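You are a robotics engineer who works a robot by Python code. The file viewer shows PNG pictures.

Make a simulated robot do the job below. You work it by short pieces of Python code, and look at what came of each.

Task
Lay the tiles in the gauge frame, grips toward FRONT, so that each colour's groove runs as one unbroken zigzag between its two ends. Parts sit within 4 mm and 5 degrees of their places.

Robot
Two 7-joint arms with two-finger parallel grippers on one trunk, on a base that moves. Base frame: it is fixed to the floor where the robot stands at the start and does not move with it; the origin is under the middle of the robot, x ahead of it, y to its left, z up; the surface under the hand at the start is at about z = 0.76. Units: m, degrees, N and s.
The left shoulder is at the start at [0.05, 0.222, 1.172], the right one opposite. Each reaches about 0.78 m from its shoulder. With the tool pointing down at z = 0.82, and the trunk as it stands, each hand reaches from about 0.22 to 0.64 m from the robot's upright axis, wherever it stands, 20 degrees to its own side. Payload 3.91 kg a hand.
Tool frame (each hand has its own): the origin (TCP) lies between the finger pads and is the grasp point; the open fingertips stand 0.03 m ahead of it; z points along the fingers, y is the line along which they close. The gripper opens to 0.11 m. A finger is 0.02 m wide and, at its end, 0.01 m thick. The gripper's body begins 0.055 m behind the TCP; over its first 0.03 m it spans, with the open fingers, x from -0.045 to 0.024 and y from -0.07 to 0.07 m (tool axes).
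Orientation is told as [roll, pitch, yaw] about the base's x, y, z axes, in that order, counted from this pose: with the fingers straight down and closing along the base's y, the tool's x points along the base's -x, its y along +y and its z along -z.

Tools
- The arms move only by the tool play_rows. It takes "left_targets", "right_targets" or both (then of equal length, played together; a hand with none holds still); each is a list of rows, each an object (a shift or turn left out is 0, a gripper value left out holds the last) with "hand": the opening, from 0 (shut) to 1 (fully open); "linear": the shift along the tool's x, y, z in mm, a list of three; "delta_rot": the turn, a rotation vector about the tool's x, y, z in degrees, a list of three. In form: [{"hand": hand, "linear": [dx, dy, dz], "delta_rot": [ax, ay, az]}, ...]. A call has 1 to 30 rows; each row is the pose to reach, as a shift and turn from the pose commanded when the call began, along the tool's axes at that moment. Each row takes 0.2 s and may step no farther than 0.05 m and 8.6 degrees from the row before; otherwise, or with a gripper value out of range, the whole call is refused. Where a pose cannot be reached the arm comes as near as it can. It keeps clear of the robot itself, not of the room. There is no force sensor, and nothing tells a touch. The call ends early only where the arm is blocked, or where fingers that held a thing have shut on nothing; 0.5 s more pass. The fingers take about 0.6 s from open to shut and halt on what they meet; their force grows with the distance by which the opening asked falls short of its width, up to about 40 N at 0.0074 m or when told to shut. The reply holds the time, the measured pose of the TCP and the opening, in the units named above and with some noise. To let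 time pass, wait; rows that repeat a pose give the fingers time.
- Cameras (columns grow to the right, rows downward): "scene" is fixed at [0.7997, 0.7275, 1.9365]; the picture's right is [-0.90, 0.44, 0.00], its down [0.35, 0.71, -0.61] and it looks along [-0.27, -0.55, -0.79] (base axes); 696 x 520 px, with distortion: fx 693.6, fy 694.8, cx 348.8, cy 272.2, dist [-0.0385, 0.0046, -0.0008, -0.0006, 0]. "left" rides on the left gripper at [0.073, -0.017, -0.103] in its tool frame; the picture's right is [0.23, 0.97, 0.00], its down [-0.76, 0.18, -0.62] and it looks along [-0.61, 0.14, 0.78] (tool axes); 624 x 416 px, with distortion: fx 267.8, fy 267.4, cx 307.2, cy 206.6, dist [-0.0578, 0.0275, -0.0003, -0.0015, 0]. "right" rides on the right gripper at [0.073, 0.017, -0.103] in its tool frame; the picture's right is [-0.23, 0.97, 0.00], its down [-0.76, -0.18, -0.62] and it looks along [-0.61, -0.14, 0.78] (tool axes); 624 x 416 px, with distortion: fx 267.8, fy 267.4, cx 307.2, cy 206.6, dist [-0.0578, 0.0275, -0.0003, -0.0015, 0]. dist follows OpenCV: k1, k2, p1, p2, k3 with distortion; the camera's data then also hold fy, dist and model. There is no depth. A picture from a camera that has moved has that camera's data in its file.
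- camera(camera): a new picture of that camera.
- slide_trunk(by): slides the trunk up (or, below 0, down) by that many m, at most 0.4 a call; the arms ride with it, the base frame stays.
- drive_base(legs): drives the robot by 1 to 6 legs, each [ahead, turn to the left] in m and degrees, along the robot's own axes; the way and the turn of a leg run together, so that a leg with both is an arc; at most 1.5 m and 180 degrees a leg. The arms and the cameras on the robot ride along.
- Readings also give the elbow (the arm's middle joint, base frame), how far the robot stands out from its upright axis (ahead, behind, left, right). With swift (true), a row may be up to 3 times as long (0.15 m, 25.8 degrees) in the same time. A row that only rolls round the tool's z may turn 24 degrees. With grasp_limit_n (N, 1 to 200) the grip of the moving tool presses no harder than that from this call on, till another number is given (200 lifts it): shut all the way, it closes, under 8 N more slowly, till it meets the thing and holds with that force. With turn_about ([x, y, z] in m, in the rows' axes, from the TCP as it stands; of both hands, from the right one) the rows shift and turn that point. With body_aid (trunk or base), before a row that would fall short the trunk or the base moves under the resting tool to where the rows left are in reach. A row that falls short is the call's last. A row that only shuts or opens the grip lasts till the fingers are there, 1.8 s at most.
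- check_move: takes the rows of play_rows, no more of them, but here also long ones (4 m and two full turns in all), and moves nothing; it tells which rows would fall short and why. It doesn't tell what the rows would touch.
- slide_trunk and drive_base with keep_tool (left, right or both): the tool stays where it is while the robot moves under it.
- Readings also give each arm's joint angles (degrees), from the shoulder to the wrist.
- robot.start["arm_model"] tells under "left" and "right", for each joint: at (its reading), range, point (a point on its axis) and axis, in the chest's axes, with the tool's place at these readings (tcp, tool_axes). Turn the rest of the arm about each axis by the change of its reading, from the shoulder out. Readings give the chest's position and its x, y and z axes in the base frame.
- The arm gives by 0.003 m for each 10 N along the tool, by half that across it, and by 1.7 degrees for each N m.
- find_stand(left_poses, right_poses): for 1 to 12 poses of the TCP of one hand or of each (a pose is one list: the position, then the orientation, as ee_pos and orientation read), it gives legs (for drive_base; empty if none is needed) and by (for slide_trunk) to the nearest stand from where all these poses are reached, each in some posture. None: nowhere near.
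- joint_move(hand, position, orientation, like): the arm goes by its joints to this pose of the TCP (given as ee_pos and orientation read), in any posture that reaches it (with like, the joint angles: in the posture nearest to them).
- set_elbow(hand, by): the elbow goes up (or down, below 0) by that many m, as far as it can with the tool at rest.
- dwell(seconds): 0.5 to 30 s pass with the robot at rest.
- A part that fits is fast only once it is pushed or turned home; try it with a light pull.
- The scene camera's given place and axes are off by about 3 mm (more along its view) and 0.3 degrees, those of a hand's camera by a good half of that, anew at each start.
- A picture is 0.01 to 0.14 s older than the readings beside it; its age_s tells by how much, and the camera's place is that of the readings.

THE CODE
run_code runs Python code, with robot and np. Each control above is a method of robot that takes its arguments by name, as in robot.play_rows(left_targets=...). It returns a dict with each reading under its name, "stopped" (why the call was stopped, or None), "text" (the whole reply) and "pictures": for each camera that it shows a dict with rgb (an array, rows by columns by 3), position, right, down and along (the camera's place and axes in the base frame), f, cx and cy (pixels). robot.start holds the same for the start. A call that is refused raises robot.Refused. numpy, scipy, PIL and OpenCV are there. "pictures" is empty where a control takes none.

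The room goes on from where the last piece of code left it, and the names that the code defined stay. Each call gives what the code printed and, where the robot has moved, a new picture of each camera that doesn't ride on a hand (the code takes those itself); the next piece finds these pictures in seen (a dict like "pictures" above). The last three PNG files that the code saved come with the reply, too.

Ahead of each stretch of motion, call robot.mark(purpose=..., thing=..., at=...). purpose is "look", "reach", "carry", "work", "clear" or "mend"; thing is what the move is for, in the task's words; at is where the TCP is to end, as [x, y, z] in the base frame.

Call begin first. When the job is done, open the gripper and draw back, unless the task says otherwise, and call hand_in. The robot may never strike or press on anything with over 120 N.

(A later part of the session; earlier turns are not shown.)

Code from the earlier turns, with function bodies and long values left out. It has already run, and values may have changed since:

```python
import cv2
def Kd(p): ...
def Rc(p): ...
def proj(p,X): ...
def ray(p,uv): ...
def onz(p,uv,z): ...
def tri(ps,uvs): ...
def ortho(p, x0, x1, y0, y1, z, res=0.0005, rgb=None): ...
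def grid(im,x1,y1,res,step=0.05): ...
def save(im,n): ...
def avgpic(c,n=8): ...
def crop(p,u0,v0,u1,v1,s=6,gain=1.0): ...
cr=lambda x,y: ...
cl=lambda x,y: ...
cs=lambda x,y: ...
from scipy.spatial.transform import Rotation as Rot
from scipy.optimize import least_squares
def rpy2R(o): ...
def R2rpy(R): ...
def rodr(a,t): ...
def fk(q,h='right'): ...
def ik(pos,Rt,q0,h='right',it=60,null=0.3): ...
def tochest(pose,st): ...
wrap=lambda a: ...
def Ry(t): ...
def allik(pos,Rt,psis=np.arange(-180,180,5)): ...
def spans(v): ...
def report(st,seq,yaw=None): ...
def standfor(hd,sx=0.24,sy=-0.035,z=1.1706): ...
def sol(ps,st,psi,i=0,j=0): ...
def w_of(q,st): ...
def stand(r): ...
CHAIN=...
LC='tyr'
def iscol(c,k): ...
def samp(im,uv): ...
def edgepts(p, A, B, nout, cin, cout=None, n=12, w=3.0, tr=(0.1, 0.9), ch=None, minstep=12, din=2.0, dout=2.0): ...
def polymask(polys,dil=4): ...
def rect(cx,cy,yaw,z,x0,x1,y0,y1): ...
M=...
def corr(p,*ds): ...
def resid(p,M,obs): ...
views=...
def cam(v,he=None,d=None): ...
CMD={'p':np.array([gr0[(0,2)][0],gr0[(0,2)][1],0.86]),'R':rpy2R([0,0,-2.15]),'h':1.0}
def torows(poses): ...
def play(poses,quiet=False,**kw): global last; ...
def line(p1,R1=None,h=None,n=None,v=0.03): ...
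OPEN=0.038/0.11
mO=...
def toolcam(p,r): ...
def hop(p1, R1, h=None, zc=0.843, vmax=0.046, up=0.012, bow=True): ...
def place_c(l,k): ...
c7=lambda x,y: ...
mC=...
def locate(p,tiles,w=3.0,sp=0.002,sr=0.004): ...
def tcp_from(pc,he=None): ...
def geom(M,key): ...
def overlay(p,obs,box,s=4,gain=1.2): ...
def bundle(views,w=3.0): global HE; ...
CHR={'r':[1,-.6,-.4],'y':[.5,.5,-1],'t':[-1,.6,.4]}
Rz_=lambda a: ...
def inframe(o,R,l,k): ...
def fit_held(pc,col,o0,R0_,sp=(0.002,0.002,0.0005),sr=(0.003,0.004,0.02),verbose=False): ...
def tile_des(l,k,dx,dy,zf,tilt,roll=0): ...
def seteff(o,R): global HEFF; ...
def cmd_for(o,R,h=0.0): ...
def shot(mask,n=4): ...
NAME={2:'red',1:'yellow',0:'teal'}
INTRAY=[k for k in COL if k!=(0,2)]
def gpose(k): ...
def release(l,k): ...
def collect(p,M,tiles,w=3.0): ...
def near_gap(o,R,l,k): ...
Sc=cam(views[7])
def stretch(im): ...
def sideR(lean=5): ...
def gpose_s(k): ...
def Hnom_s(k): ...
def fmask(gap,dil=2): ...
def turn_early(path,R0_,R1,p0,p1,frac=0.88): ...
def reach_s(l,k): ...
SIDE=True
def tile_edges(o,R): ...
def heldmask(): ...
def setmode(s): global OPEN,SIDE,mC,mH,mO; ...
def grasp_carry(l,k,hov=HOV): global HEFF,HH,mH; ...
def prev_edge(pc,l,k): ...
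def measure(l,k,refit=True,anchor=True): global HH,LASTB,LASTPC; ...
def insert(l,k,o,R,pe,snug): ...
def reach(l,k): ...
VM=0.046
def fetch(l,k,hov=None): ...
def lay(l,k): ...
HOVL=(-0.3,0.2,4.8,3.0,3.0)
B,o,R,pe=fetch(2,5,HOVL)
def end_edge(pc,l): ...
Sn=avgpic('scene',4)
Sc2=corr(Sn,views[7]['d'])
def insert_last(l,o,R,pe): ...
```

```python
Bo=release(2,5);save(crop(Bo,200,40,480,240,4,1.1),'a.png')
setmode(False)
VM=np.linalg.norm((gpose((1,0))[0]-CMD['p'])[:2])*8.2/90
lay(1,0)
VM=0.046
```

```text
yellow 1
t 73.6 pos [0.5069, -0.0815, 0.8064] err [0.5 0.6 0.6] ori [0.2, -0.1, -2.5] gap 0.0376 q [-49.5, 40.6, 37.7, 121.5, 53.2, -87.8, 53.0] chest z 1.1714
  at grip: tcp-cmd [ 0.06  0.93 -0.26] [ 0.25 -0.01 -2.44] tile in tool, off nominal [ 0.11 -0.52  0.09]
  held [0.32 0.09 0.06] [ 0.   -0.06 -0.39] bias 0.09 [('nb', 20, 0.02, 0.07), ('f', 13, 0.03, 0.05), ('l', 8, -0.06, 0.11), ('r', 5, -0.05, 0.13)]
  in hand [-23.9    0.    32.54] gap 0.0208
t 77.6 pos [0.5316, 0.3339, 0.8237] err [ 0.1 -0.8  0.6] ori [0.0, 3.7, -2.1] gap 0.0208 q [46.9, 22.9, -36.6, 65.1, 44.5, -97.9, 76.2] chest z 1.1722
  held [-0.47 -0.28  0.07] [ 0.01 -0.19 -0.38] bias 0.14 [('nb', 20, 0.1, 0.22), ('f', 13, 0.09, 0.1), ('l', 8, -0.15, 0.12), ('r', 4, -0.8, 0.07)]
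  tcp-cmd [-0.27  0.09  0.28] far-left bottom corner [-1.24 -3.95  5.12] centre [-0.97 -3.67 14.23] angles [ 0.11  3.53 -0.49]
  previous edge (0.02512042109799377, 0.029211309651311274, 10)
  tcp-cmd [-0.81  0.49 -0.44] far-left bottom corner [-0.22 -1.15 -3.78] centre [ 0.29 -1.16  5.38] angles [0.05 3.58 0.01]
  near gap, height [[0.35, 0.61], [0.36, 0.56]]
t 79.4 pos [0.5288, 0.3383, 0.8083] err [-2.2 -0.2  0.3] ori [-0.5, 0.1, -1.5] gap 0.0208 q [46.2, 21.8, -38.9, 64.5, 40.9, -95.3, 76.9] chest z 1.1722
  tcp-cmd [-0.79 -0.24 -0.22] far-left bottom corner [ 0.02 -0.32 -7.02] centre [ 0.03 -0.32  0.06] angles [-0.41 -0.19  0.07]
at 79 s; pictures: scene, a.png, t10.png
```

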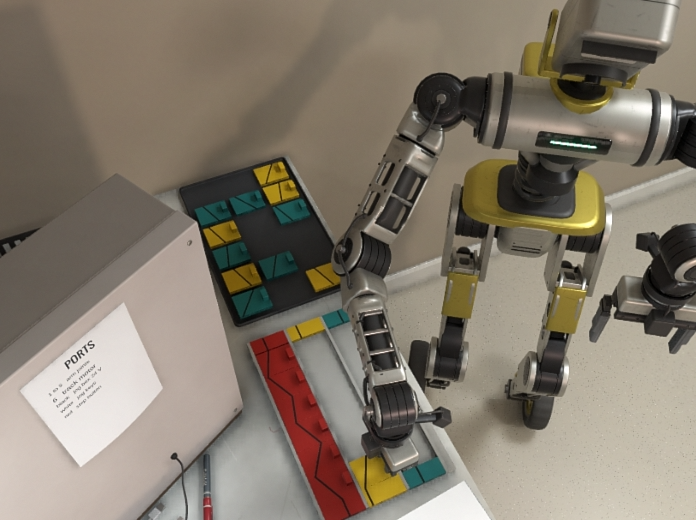

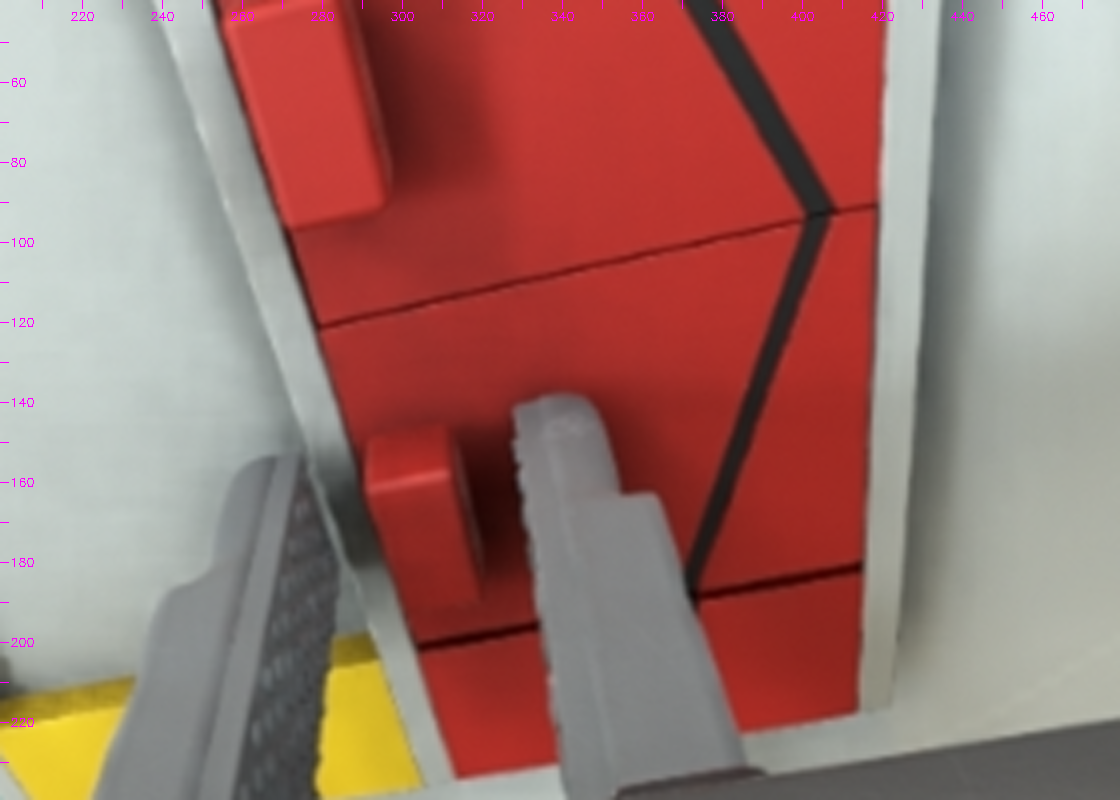

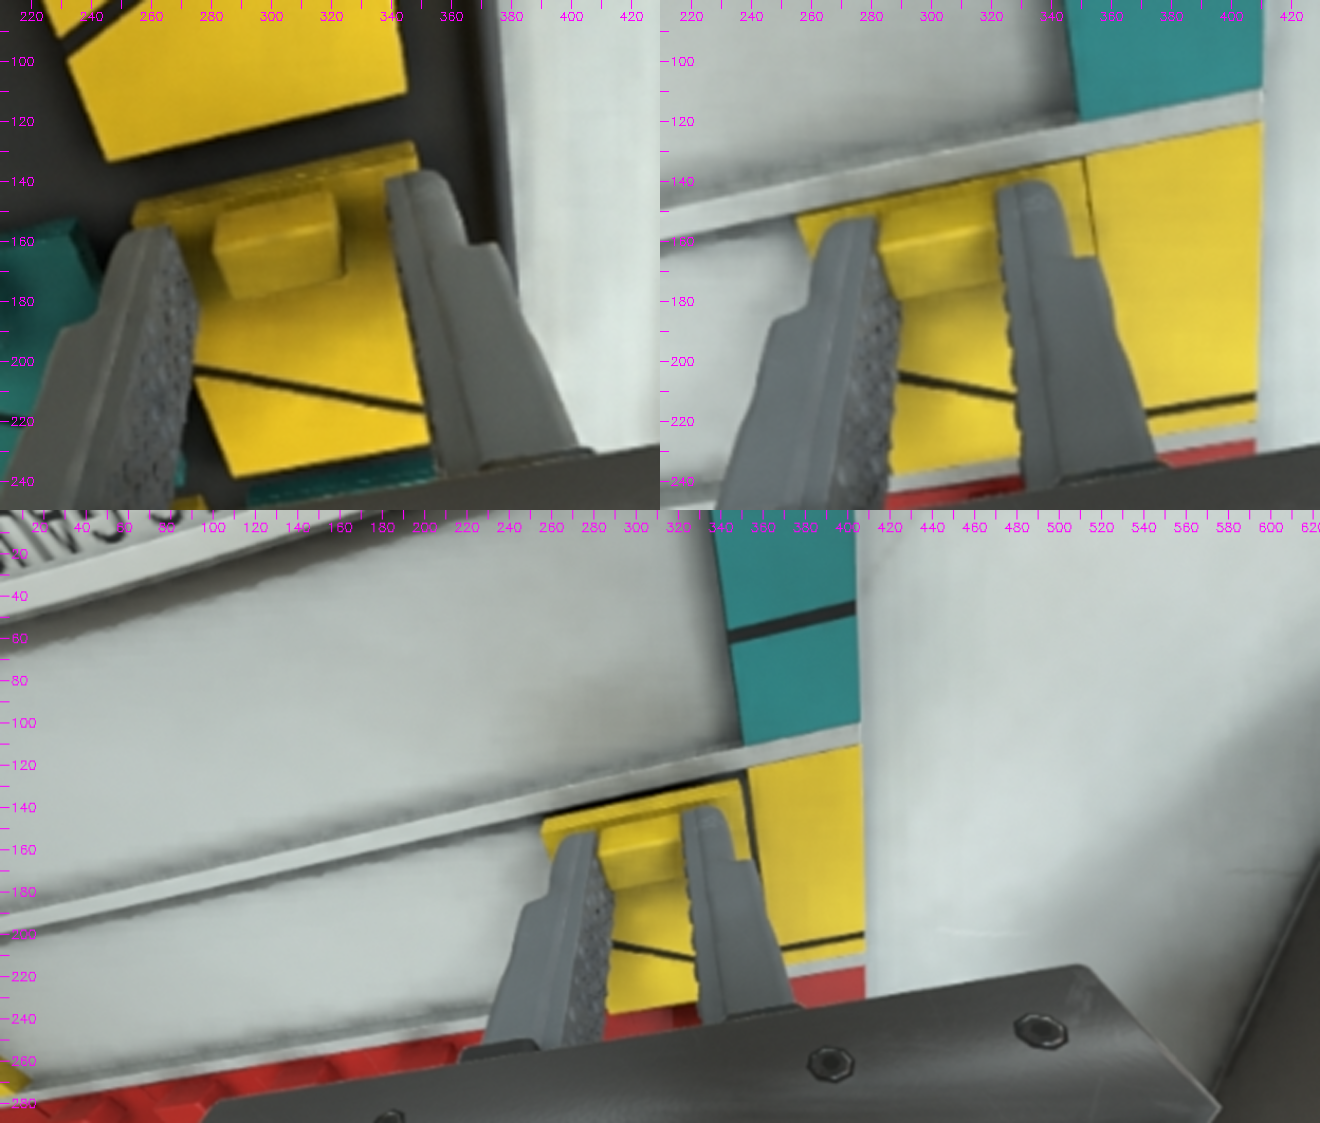

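```python
_measure=measure
def measure(l,k,refit=True,anchor=True):
    o,R,cn,ang=_measure(l,k,False,anchor)
    if refit:   # only a check that the tile has not slipped in the fingers
        o2,R2=fit_held(dict(LASTPC,mask=mC),LC[l],o,R,sp=(.002,.002,.0004),verbose=True)
        assert np.linalg.norm(o2-o)<0.001 and np.degrees(Rot.from_matrix(R.T@R2).magnitude())<0.9,'slipped?'
    return o,R,cn,ang
release(1,0);lay(1,1)
```

```text
yellow 2
t 84.5 pos [0.5818, -0.2845, 0.8073] err [1.  0.3 1.5] ori [0.0, 0.0, -2.4] gap 0.0379 q [-48.5, 36.0, 62.8, 87.4, 57.6, -88.8, 8.0] chest z 1.1725
  at grip: tcp-cmd [0.88 1.27 0.08] [-0.01  0.04 -2.41] tile in tool, off nominal [ 0.89 -0.75  0.41]
  held [0.04 0.61 0.02] [ 0.01  0.   -0.49] bias 0.03 [('nb', 20, -0.0, 0.08), ('f', 13, -0.03, 0.05), ('l', 8, -0.01, 0.15), ('r', 5, 0.04, 0.11)]
  in hand [-22.9   -0.07  32.71] gap 0.0207
t 89.1 pos [0.5304, 0.2806, 0.8236] err [-0.1 -0.3  0.4] ori [-0.2, 3.4, -1.7] gap 0.0207 q [37.2, 29.4, -30.5, 79.5, 44.2, -102.0, 76.8] chest z 1.1721
  tcp-cmd [-0.28  0.35 -0.91] far-left bottom corner [-0.92 -2.63  3.97] centre [-0.33 -2.77 13.07] angles [-0.1   3.37  0.25]
  held [-0.42 -0.27  0.02] [ 0.01 -0.22 -0.35] bias 0.06 [('nb', 20, 0.05, 0.19), ('f', 13, 0.15, 0.13), ('l', 8, -0.19, 0.09), ('r', 5, -0.63, 0.07)]
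  previous edge (0.05207065991405538, 0.01754790788098768, 10)
  tcp-cmd [-0.77 -0.36 -0.96] far-left bottom corner [-0.23 -2.48 -3.38] centre [ 0.2  -2.33  5.94] angles [ 0.08  3.88 -0.26]
  near gap, height [[0.37, 1.38], [0.13, 1.31]]
t 91.0 pos [0.5301, 0.2844, 0.8093] err [ 0.7 -1.   0.6] ori [0.0, -0.2, -1.9] gap 0.0207 q [36.3, 28.7, -32.3, 79.7, 40.5, -99.4, 78.1] chest z 1.1721
  tcp-cmd [-0.11 -0.67  0.33] far-left bottom corner [ 0.64  0.64 -5.77] centre [0.63 0.62 1.12] angles [-0.02 -0.2   0.02]
at 91 s; pictures: scene, t11.png
```

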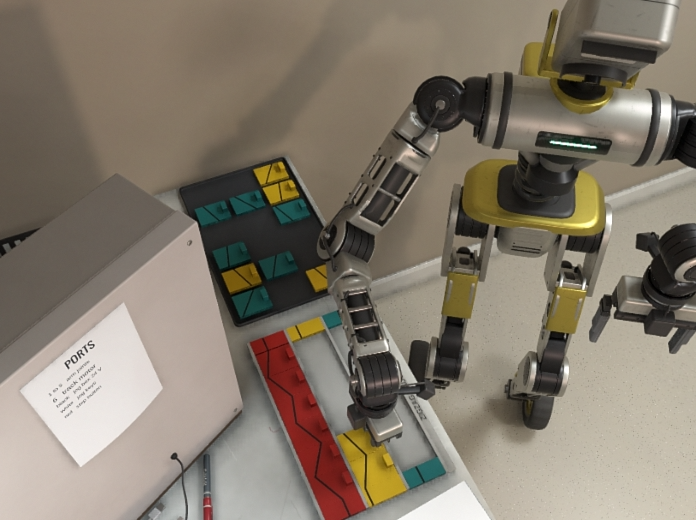

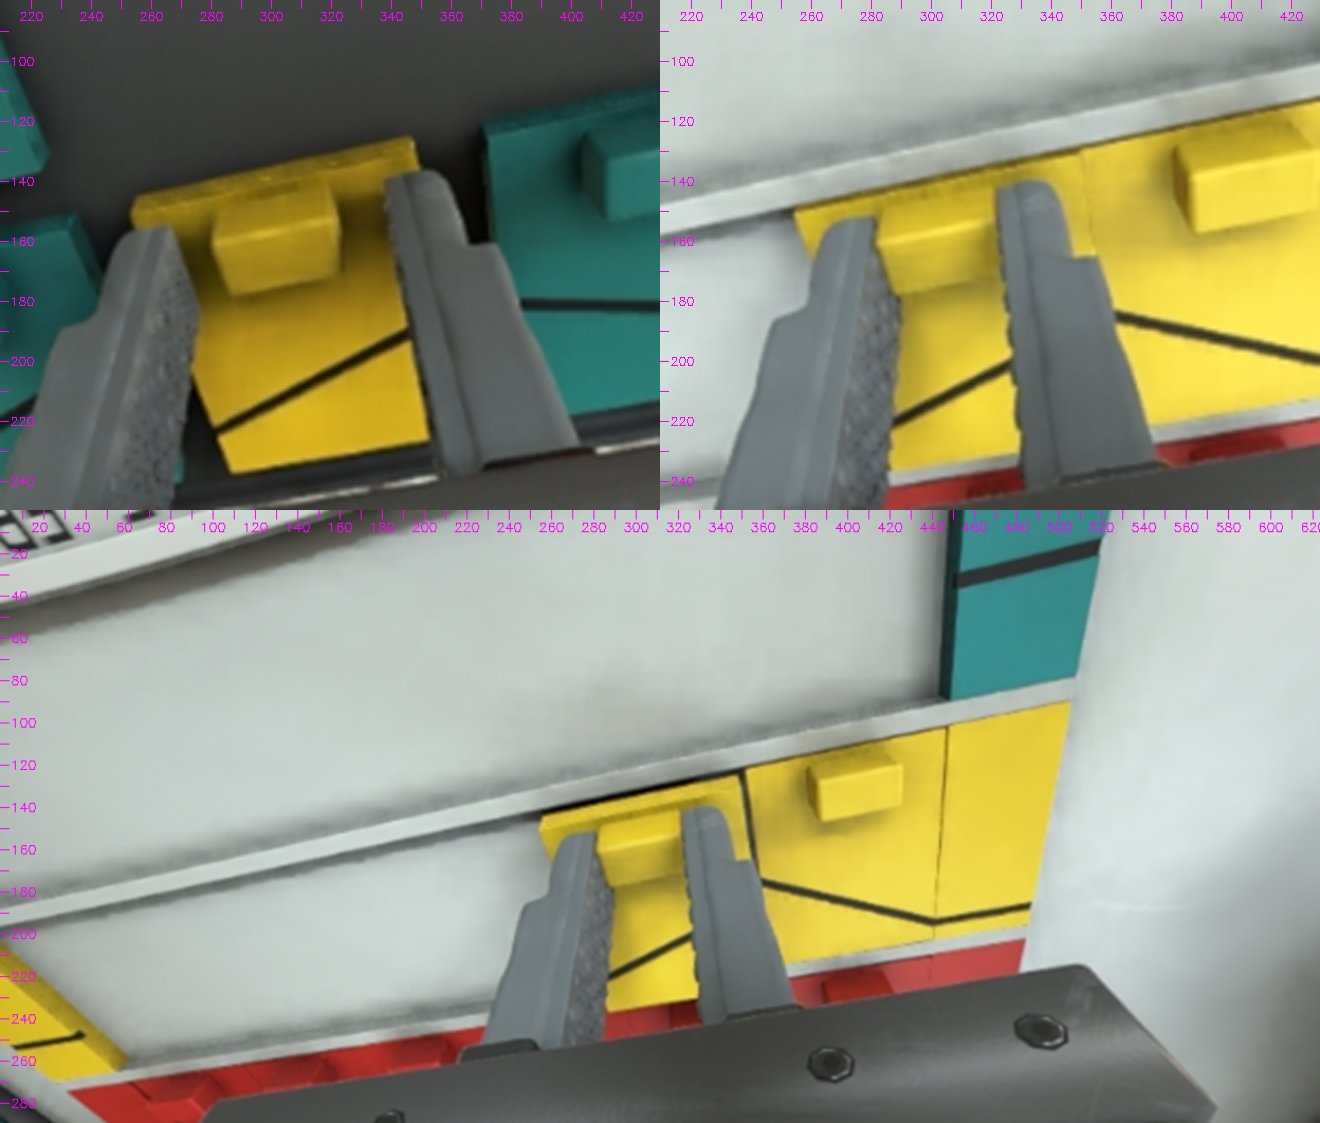

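```python
Bo=release(1,1);save(crop(Bo,200,80,480,260,4,1.0),'a.png')
setmode(True)
lay(1,2)
```

```text
yellow 3
t 96.4 pos [0.4082, -0.4067, 0.8055] err [-0.3  1.  -0.7] ori [0.0, -3.0, -92.1] gap 0.0277 q [-53.2, 7.5, 84.1, 94.9, 50.9, -91.7, 69.3] chest z 1.1722
  at grip: tcp-cmd [-1.29 -0.22 -0.21] [ -0.05  -2.84 -92.11] tile in tool, off nominal [ 0.07  1.3  -0.25]
  held [-1.52 -0.05 -0.05] [-0.05  0.    0.14] bias 0.07 [('nb', 20, 0.01, 0.09), ('f', 14, -0.05, 0.08), ('l', 8, 0.18, 0.11), ('r', 5, -0.16, 0.07)]
  in hand [-1.3  26.94 32.83] gap 0.0106
t 101.2 pos [0.5264, 0.23, 0.8239] err [ 1.8 -0.1  0.4] ori [-3.5, -3.0, -92.0] gap 0.0106 q [27.2, 29.1, -18.7, 89.5, 38.2, -110.5, 163.5] chest z 1.1721
  raw previous edge (1.2879658254253077, 0.03614283973926424, 15)
  tcp-cmd [-1.56 -0.24 -0.18] far-left bottom corner [-2.07 -3.21  4.67] centre [-1.61 -3.17 13.79] angles [-0.09  3.42 -0.04]
  held [ 0.08  0.29 -0.2 ] [-0.01  0.03  0.06] bias -0.21 [('nb', 20, 0.01, 0.07), ('f', 14, -0.04, 0.1), ('l', 8, 0.03, 0.06), ('r', 5, -0.1, 0.09)]
  previous edge (0.6995062571638849, 0.03629959626282531, 15)
  raw previous edge (1.7526565924550916, 0.07953771639281626, 16)
  tcp-cmd [-2.29 -1.   -0.46] far-left bottom corner [-0.31 -1.69 -3.29] centre [ 0.17 -1.68  5.85] angles [ 0.    3.51 -0.01]
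  near gap, height [[0.26, 1.02], [0.24, 1.02]]
t 103.2 pos [0.5254, 0.2345, 0.8075] err [ 0.5 -0.8 -0.8] ori [0.0, -2.6, -92.2] gap 0.0106 q [26.3, 29.3, -21.6, 89.3, 35.4, -106.4, 164.8] chest z 1.1713
  tcp-cmd [-1.61 -0.04 -0.36] far-left bottom corner [ 0.53  2.4  -6.98] centre [ 0.5   2.41 -0.09] angles [ 0.26  0.02 -0.06]
at 103 s; pictures: scene, a.png, t12.png
```

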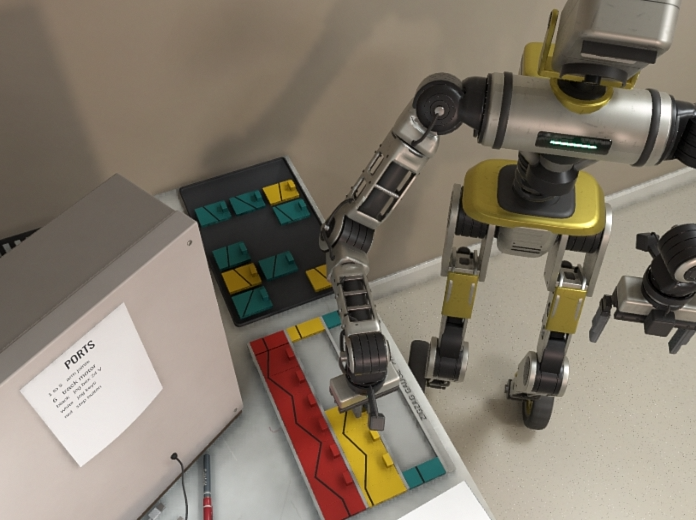

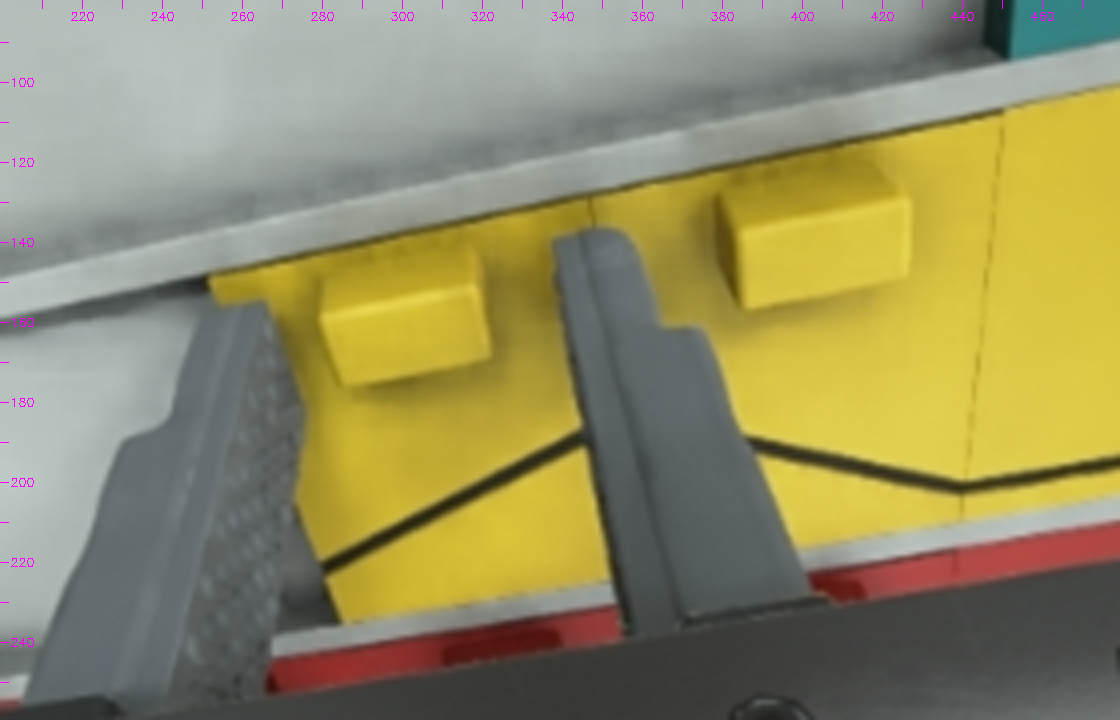

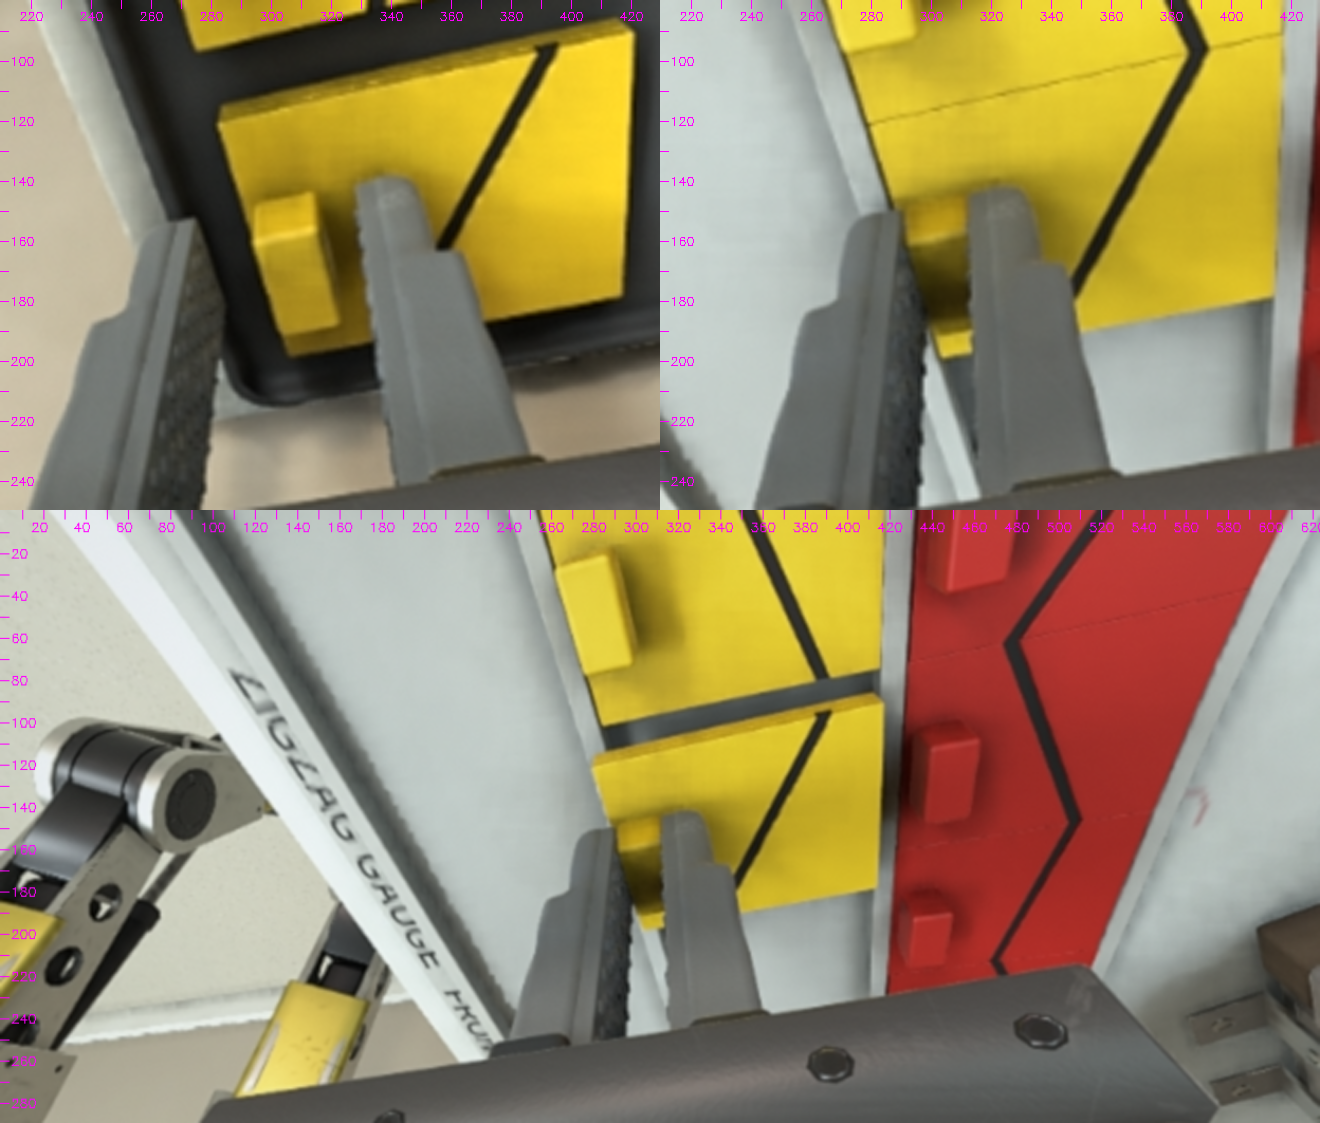

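```python
release(1,2)
setmode(False)
VM=min(0.046,np.linalg.norm((gpose(CHAIN[1][3])[0]-CMD['p'])[:2])*8.2/90)
lay(1,3)
VM=0.046
release(1,3);lay(1,4)
```

```text
yellow 4
t 107.4 pos [0.5857, -0.1518, 0.8048] err [ 0.   0.1 -1. ] ori [-0.1, 0.0, -2.5] gap 0.0378 q [-49.2, 46.1, 46.0, 101.3, 61.1, -84.6, 35.9] chest z 1.1722
  at grip: tcp-cmd [ 0.21  0.29 -0.47] [-0.02  0.23 -2.53] tile in tool, off nominal [ 0.15  0.31 -0.23]
  held [ 0.4  -0.1   0.08] [-0.01 -0.    0.3 ] bias 0.11 [('nb', 20, 0.0, 0.07), ('f', 13, -0.01, 0.05), ('l', 8, 0.05, 0.1), ('r', 5, 0.11, 0.12)]
  in hand [-23.69   0.09  32.29] gap 0.0208
t 110.9 pos [0.5264, 0.1734, 0.8234] err [ 0.7 -0.   0.5] ori [-0.2, 3.7, -2.7] gap 0.0208 q [18.8, 45.1, -21.0, 100.4, 52.7, -101.2, 79.8] chest z 1.1719
  tcp-cmd [ 0.11  0.19 -0.47] far-left bottom corner [-0.66 -2.35  4.06] centre [-0.15 -2.31 13.37] angles [-0.08  3.74 -0.04]
  held [-0.36 -0.19  0.06] [ 0.01 -0.24 -0.55] bias 0.13 [('nb', 20, 0.06, 0.12), ('f', 13, 0.16, 0.05), ('l', 8, -0.23, 0.1), ('r', 5, -0.41, 0.07)]
  previous edge (1.373600300392107, 0.019431077841028488, 10)
  tcp-cmd [-1.03  0.14 -0.62] far-left bottom corner [-0.6  -0.26 -2.93] centre [-0.16 -0.25  6.04] angles [ 0.17  3.35 -0.06]
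  near gap, height [[-0.04, 1.18], [-0.1, 1.02]]
t 113.1 pos [0.5246, 0.178, 0.8078] err [-0.3  0.2 -0.2] ori [-0.3, 0.1, -2.6] gap 0.0208 q [18.1, 44.2, -23.4, 100.7, 47.8, -98.7, 80.8] chest z 1.1719
  tcp-cmd [-0.28 -0.12 -0.17] far-left bottom corner [ 0.55  1.74 -6.92] centre [0.59 1.71 0.18] angles [-0.13  0.06  0.08]
yellow 5
t 117.5 pos [0.4145, -0.3447, 0.8053] err [ 0.1  0.2 -0.5] ori [0.1, 0.0, -2.5] gap 0.0376 q [-53.6, 4.9, 78.1, 105.5, 53.1, -92.6, -10.3] chest z 1.1725
  at grip: tcp-cmd [ 0.03  1.15 -0.59] [ 0.01  0.01 -2.51] tile in tool, off nominal [ 0.05 -0.57 -0.25]
  held [0.22 0.38 0.1 ] [ 0.   -0.   -0.54] bias 0.15 [('nb', 20, 0.0, 0.09), ('f', 13, -0.02, 0.07), ('l', 8, 0.01, 0.12), ('r', 5, 0.05, 0.06)]
  in hand [-23.88  -0.22  32.26] gap 0.0208
t 121.7 pos [0.524, 0.1203, 0.8226] err [ 0.6  0.7 -0.2] ori [0.1, 3.4, -1.7] gap 0.0208 q [5.2, 50.1, -10.5, 108.2, 54.3, -99.4, 76.8] chest z 1.1724
  tcp-cmd [-0.45  0.75 -0.54] far-left bottom corner [-1.17 -1.2   4.25] centre [-0.62 -1.28 13.37] angles [0.09 3.55 0.1 ]
  held [-0.32 -0.27  0.09] [ 0.01 -0.25 -0.45] bias 0.17 [('nb', 20, 0.09, 0.13), ('f', 13, 0.15, 0.07), ('l', 8, -0.2, 0.12), ('r', 5, -0.46, 0.04)]
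  previous edge (1.9750772234098959, 0.017719778793048868, 10)
  tcp-cmd [-0.61  0.31  0.24] far-left bottom corner [ 0.18  0.08 -2.22] centre [0.7  0.03 6.89] angles [0.14 3.57 0.04]
  near gap, height [[0.75, 2.16], [0.79, 2.03]]
t 123.4 pos [0.5231, 0.1236, 0.8085] err [ 0.9 -0.4  1.5] ori [-0.2, -0.2, -1.7] gap 0.0208 q [4.6, 49.1, -13.2, 108.7, 48.9, -97.0, 78.2] chest z 1.1724
  tcp-cmd [-0.69  0.03  0.6 ] far-left bottom corner [-0.08  2.25 -6.83] centre [-0.08  2.24  0.15] angles [-0.13 -0.13  0.04]
at 123 s; pictures: scene, t13.png, t14.png
```

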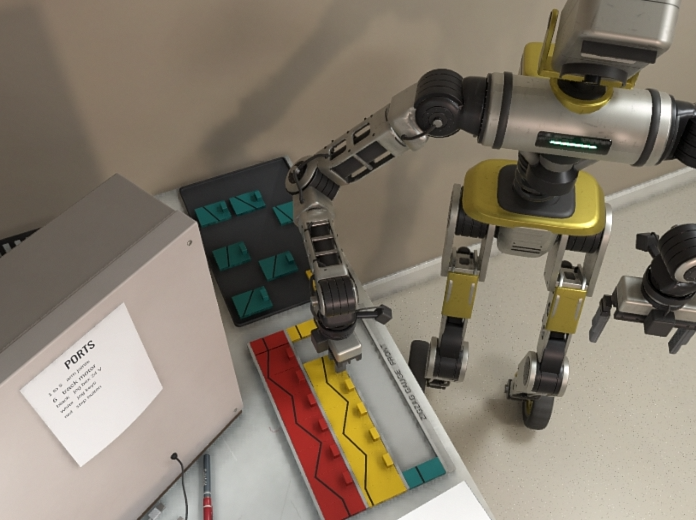

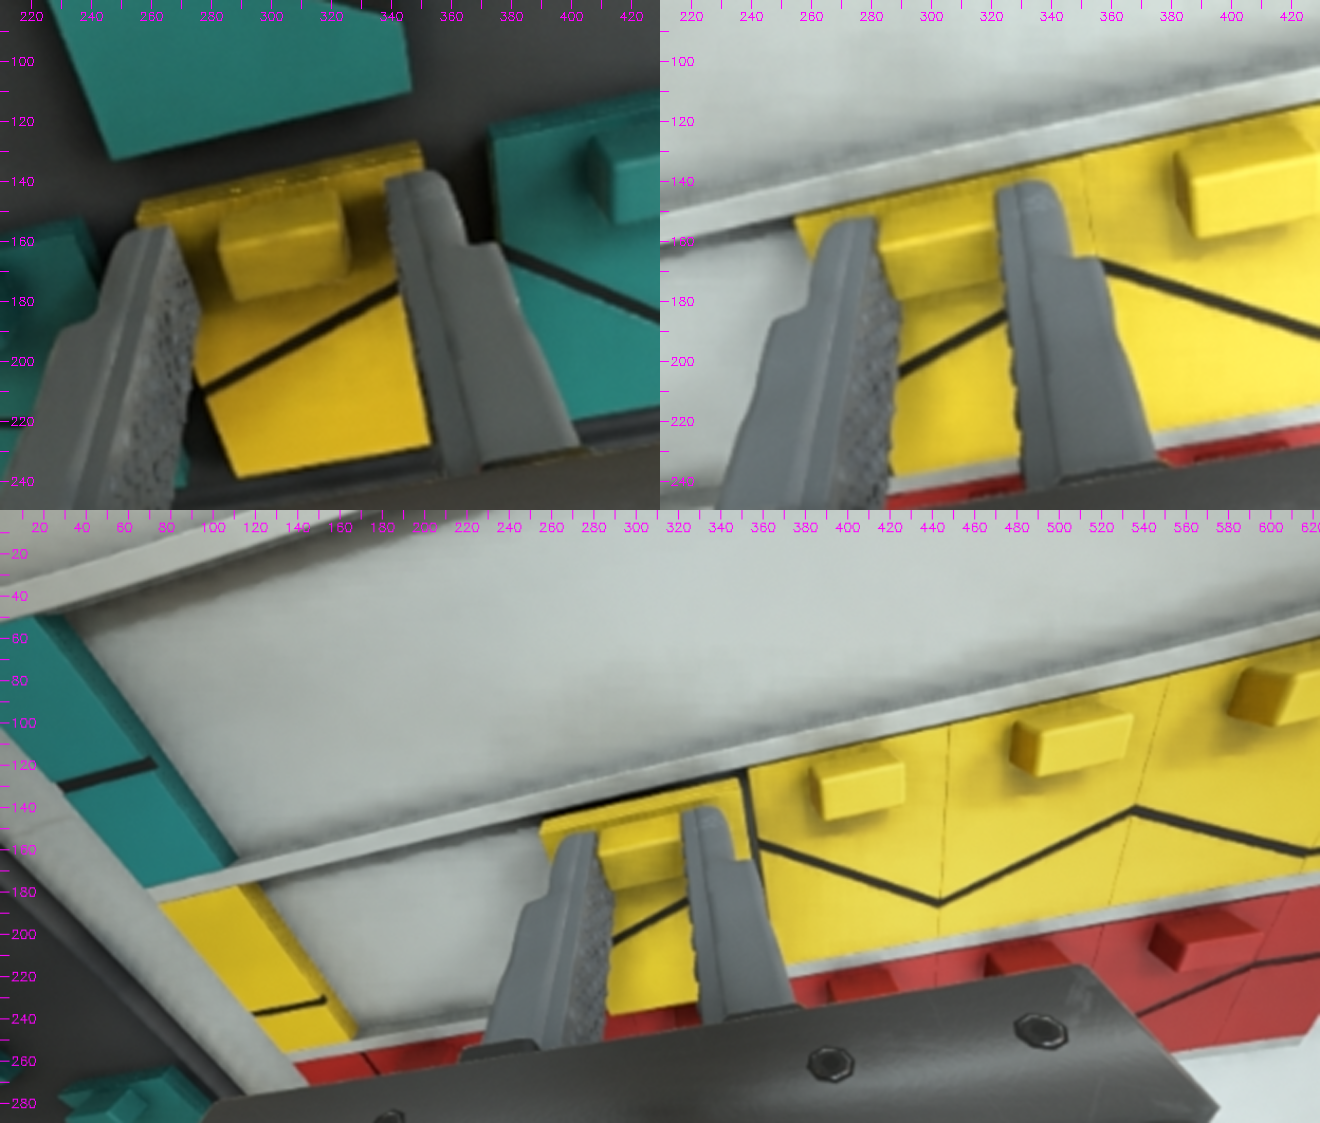

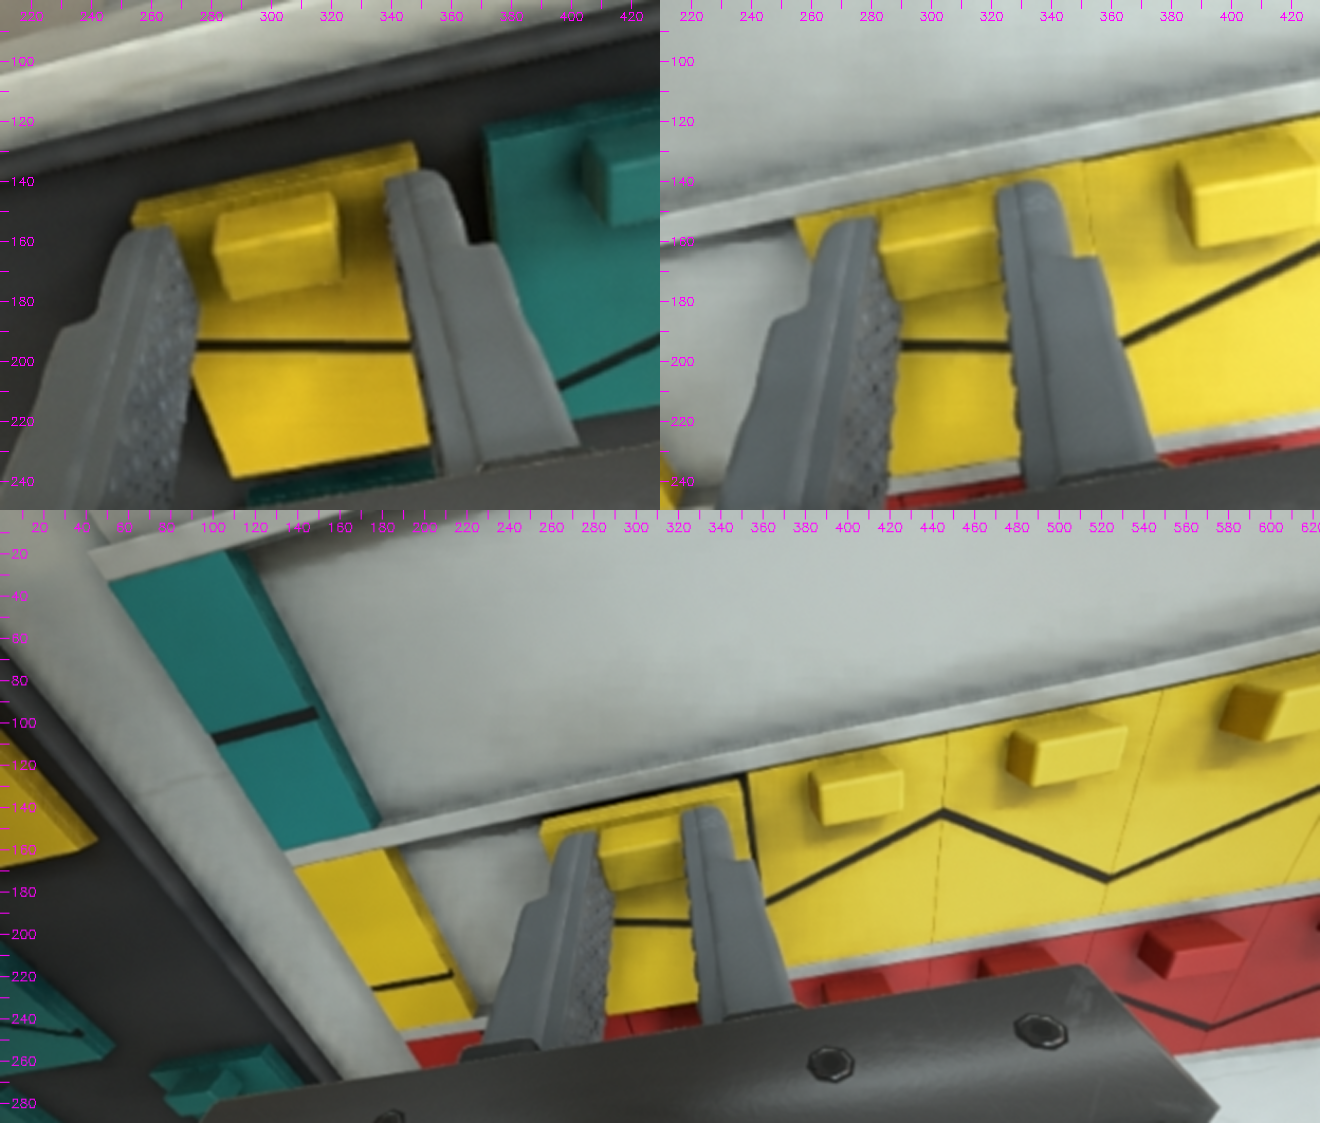

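```python
def lay_last(l):
    k=5;print(NAME[l],6)
    B,o,R,pe=fetch(l,k,(-0.6,-1.0,4.8,3.0,3.0));B1=LASTB
    assert pe>1.3
    c_,ang=insert_last(l,o,R,pe)
    save(np.vstack([np.hstack([crop(B,210,80,430,250,3,1.3),crop(LASTB,210,80,430,250,3,1.1)]),cv2.resize(crop(B1,0,0,624,290,2,1.0),(1320,613))]),'t%d%d.png'%(l,k))
    assert abs(c_[2])<1.3 and np.abs(ang).max()<1.0,'not seated'
release(1,4);lay_last(1)
```

```text
yellow 6
t 126.5 pos [0.4247, -0.0779, 0.8042] err [ 0.2  1.  -1.6] ori [0.2, 0.1, -2.5] gap 0.0378 q [-55.2, 27.7, 34.6, 135.6, 43.5, -89.6, 55.3] chest z 1.1725
  at grip: tcp-cmd [-0.01  0.29 -0.84] [ 0.22  0.22 -2.53] tile in tool, off nominal [-0.06  0.19 -0.59]
  held [ 0.26 -0.16  0.05] [ 0.    0.03 -0.39] bias 0.06 [('nb', 20, -0.02, 0.12), ('f', 13, -0.03, 0.05), ('l', 7, 0.02, 0.09), ('r', 5, 0.02, 0.08)]
  in hand [-24.08   0.02  31.91] gap 0.0206
t 129.4 pos [0.5223, 0.0694, 0.8223] err [ 1.3  0.9 -1.1] ori [-2.7, 3.1, -1.9] gap 0.0206 q [-6.9, 55.0, -2.0, 112.9, 56.5, -98.2, 75.7] chest z 1.1725
  tcp-cmd [ 0.74  0.96 -1.2 ] far-left bottom corner [0.08 0.28 3.74] centre [ 0.65  0.54 13.87] angles [-2.89  2.91  0.29]
  held [-0.23 -0.12  0.11] [ 0.   -0.05 -0.07] bias 0.18 [('nb', 20, 0.02, 0.11), ('f', 13, 0.04, 0.16), ('l', 8, -0.02, 0.19)]
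  previous edge (2.1786910774627244, 0.04602238955351945, 10)
  tcp-cmd [-0.29  0.39 -1.34] far-left bottom corner [-0.47  0.38 -2.41] centre [-0.13  0.98  7.8 ] angles [-2.94  3.   -0.25]
  near gap, height [[0.07, 1.26], [-0.09, 4.04]] (2.496179625833139, 0.1055747080644831, 10)
t 131.6 pos [0.5204, 0.0678, 0.8081] err [ 0.8 -0.2 -0.1] ori [-0.1, 0.0, -1.8] gap 0.0206 q [-11.5, 54.2, -0.9, 114.4, 52.4, -92.6, 75.8] chest z 1.1725
  tcp-cmd [ 0.14  0.41 -1.29] far-left bottom corner [ 0.19  1.01 -7.33] centre [ 0.29  0.91 -0.24] angles [-0.26 -0.05  0.22]
at 132 s; pictures: scene, t15.png
```

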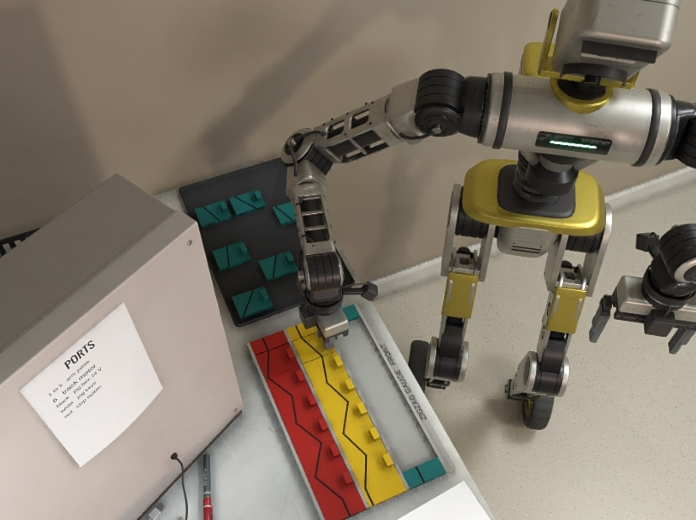

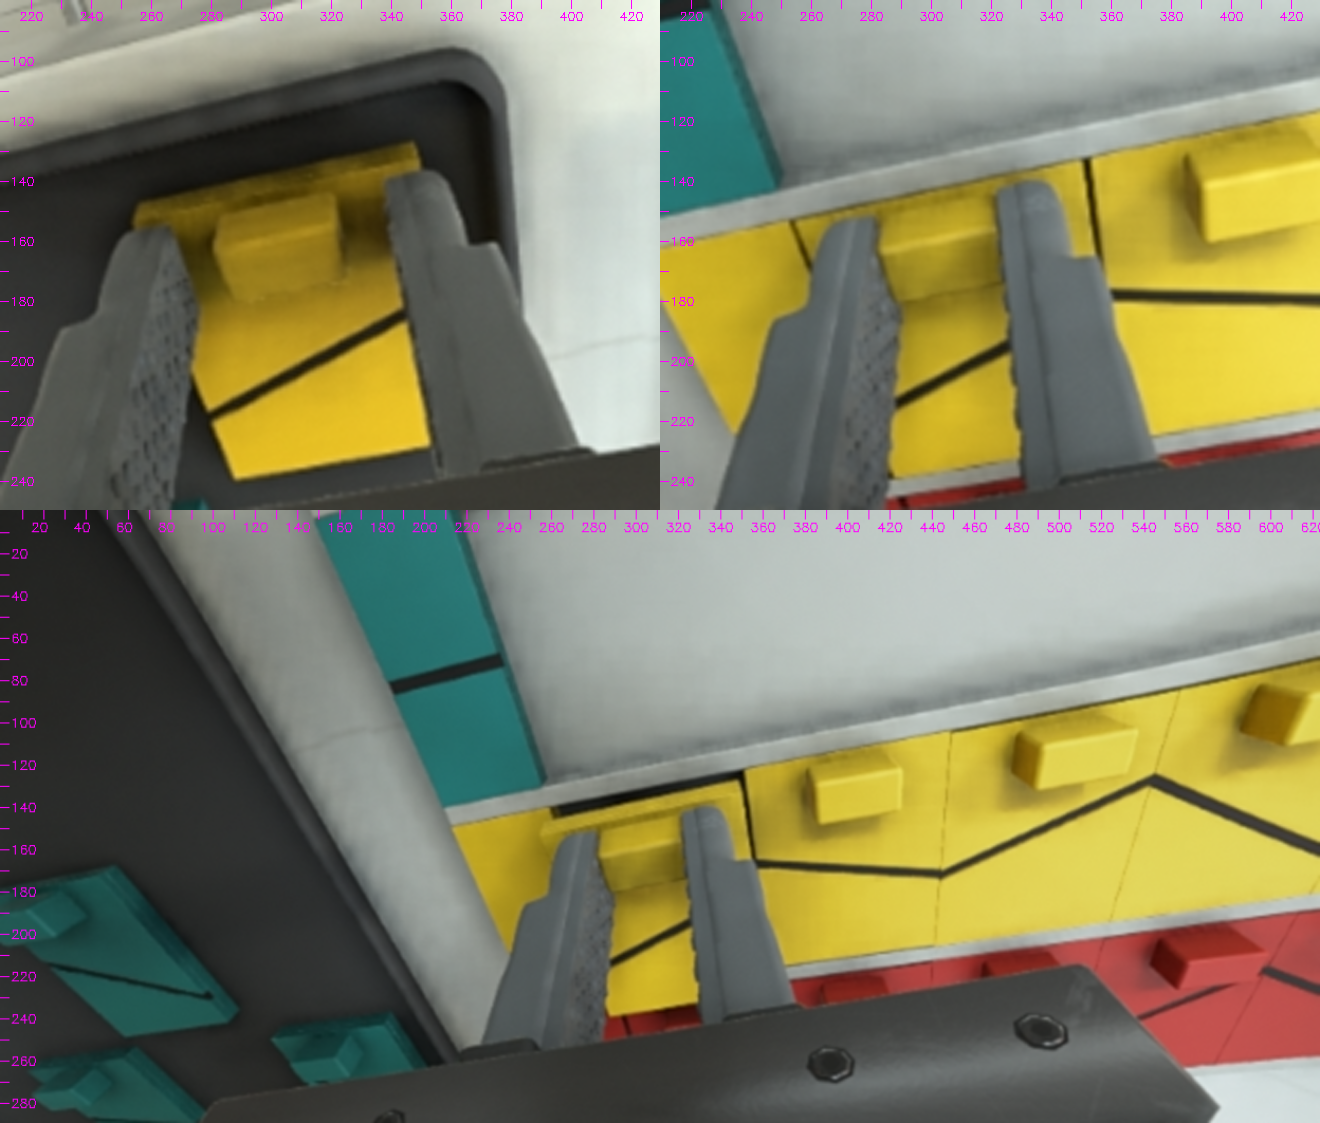

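```python
Bo=release(1,5);save(crop(Bo,160,80,480,270,4,1.0),'a.png')
lay(0,0)
release(0,0);lay(0,1)
```

```text
teal 1
t 135.2 pos [0.4166, -0.2782, 0.8062] err [-0.3  0.2  0.4] ori [0.1, 0.0, -2.4] gap 0.0378 q [-53.0, 2.9, 71.0, 117.2, 50.1, -93.9, 1.2] chest z 1.1722
  at grip: tcp-cmd [-0.12  0.79 -0.43] [-0.06  0.08 -2.39] tile in tool, off nominal [-0.12 -0.21 -0.12]
  held [0.33 0.18 0.03] [-0.   -0.01 -0.4 ] bias 0.03 [('nb', 20, 0.02, 0.14), ('f', 13, 0.02, 0.06), ('l', 7, 0.01, 0.09), ('r', 5, -0.05, 0.12)]
  in hand [-24.09  -0.15  32.33] gap 0.0206
t 139.9 pos [0.4538, 0.337, 0.8229] err [-0.9 -0.7 -0. ] ori [-0.2, 3.4, -2.0] gap 0.0206 q [43.9, 23.5, -45.1, 79.4, 48.1, -99.3, 91.3] chest z 1.1713
  tcp-cmd [-0.83  0.45  0.1 ] far-left bottom corner [-1.28 -3.25  5.01] centre [-0.88 -3.15 14.08] angles [-0.02  3.38 -0.15]
  held [-0.39 -0.02 -0.03] [ 0.01 -0.16 -0.03] bias -0.02 [('nb', 20, 0.08, 0.19), ('f', 13, 0.04, 0.18), ('l', 8, -0.13, 0.06), ('r', 4, -0.47, 0.07)]
  previous edge (0.06200340166339845, 0.025209074531569547, 10)
  tcp-cmd [-0.75 -0.2  -0.13] far-left bottom corner [ 0.11 -1.75 -3.47] centre [ 0.81 -1.97  5.78] angles [0.15 3.82 0.33]
  near gap, height [[0.71, 1.21], [1.02, 1.06]]
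t 141.8 pos [0.454, 0.3414, 0.8077] err [ 0.4 -0.7  0.3] ori [-0.5, -0.1, -2.0] gap 0.0206 q [43.5, 22.4, -47.4, 78.3, 44.3, -97.4, 92.1] chest z 1.1713
  tcp-cmd [-0.71 -0.63  0.22] far-left bottom corner [ 0.05 -0.09 -6.96] centre [-0.    0.01  0.14] angles [-0.33 -0.1  -0.09]
teal 2
t 145.8 pos [0.5876, -0.0843, 0.8053] err [-0.5  0.9 -0.5] ori [0.2, 0.2, -2.4] gap 0.0378 q [-5.7, 106.0, -50.4, 103.9, 98.3, -32.6, 58.5] chest z 1.1718
  at grip: tcp-cmd [-0.52  1.08 -0.26] [ 0.1   0.19 -2.36] tile in tool, off nominal [-0.59 -0.59  0.  ]
  held [ 0.24  0.22 -0.  ] [ 0.   -0.06 -0.15] bias -0.01 [('nb', 20, 0.01, 0.07), ('f', 13, 0.01, 0.05), ('l', 7, -0.05, 0.07), ('r', 5, -0.1, 0.15)]
  in hand [-24.45  -0.2   32.23] gap 0.0206
t 149.7 pos [0.451, 0.2852, 0.8238] err [-1.4  1.4  0.9] ori [0.3, 3.7, -1.9] gap 0.0206 q [35.8, 31.8, -41.3, 93.3, 50.0, -100.8, 93.4] chest z 1.1711
  tcp-cmd [-1.02  0.16 -0.65] far-left bottom corner [-1.62 -2.92  4.22] centre [-1.16 -2.91 13.27] angles [ 0.24  3.55 -0.07]
  held [-0.38 -0.03 -0.08] [ 0.01 -0.14 -0.03] bias -0.11 [('nb', 20, 0.02, 0.07), ('f', 13, 0.09, 0.07), ('l', 7, -0.13, 0.07), ('r', 4, -0.51, 0.05)]
  previous edge (0.45237160999105075, 0.017007094107499426, 10)
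  tcp-cmd [-0.96  0.24 -0.04] far-left bottom corner [ 0.57 -1.43 -2.46] centre [ 1.01 -1.32  6.78] angles [-0.38  3.38 -0.09]
  near gap, height [[1.13, 1.69], [1.06, 2.05]]
t 151.5 pos [0.4518, 0.2874, 0.8079] err [ 0.3 -0.5  0.6] ori [0.1, 0.3, -1.9] gap 0.0206 q [35.5, 30.8, -43.7, 92.3, 45.7, -99.0, 94.1] chest z 1.1712
  tcp-cmd [-0.04 -0.36  0.37] far-left bottom corner [ 0.77  0.52 -6.91] centre [0.78 0.53 0.12] angles [ 0.1   0.11 -0.03]
at 151 s; pictures: scene, a.png, t00.png, t01.png
```

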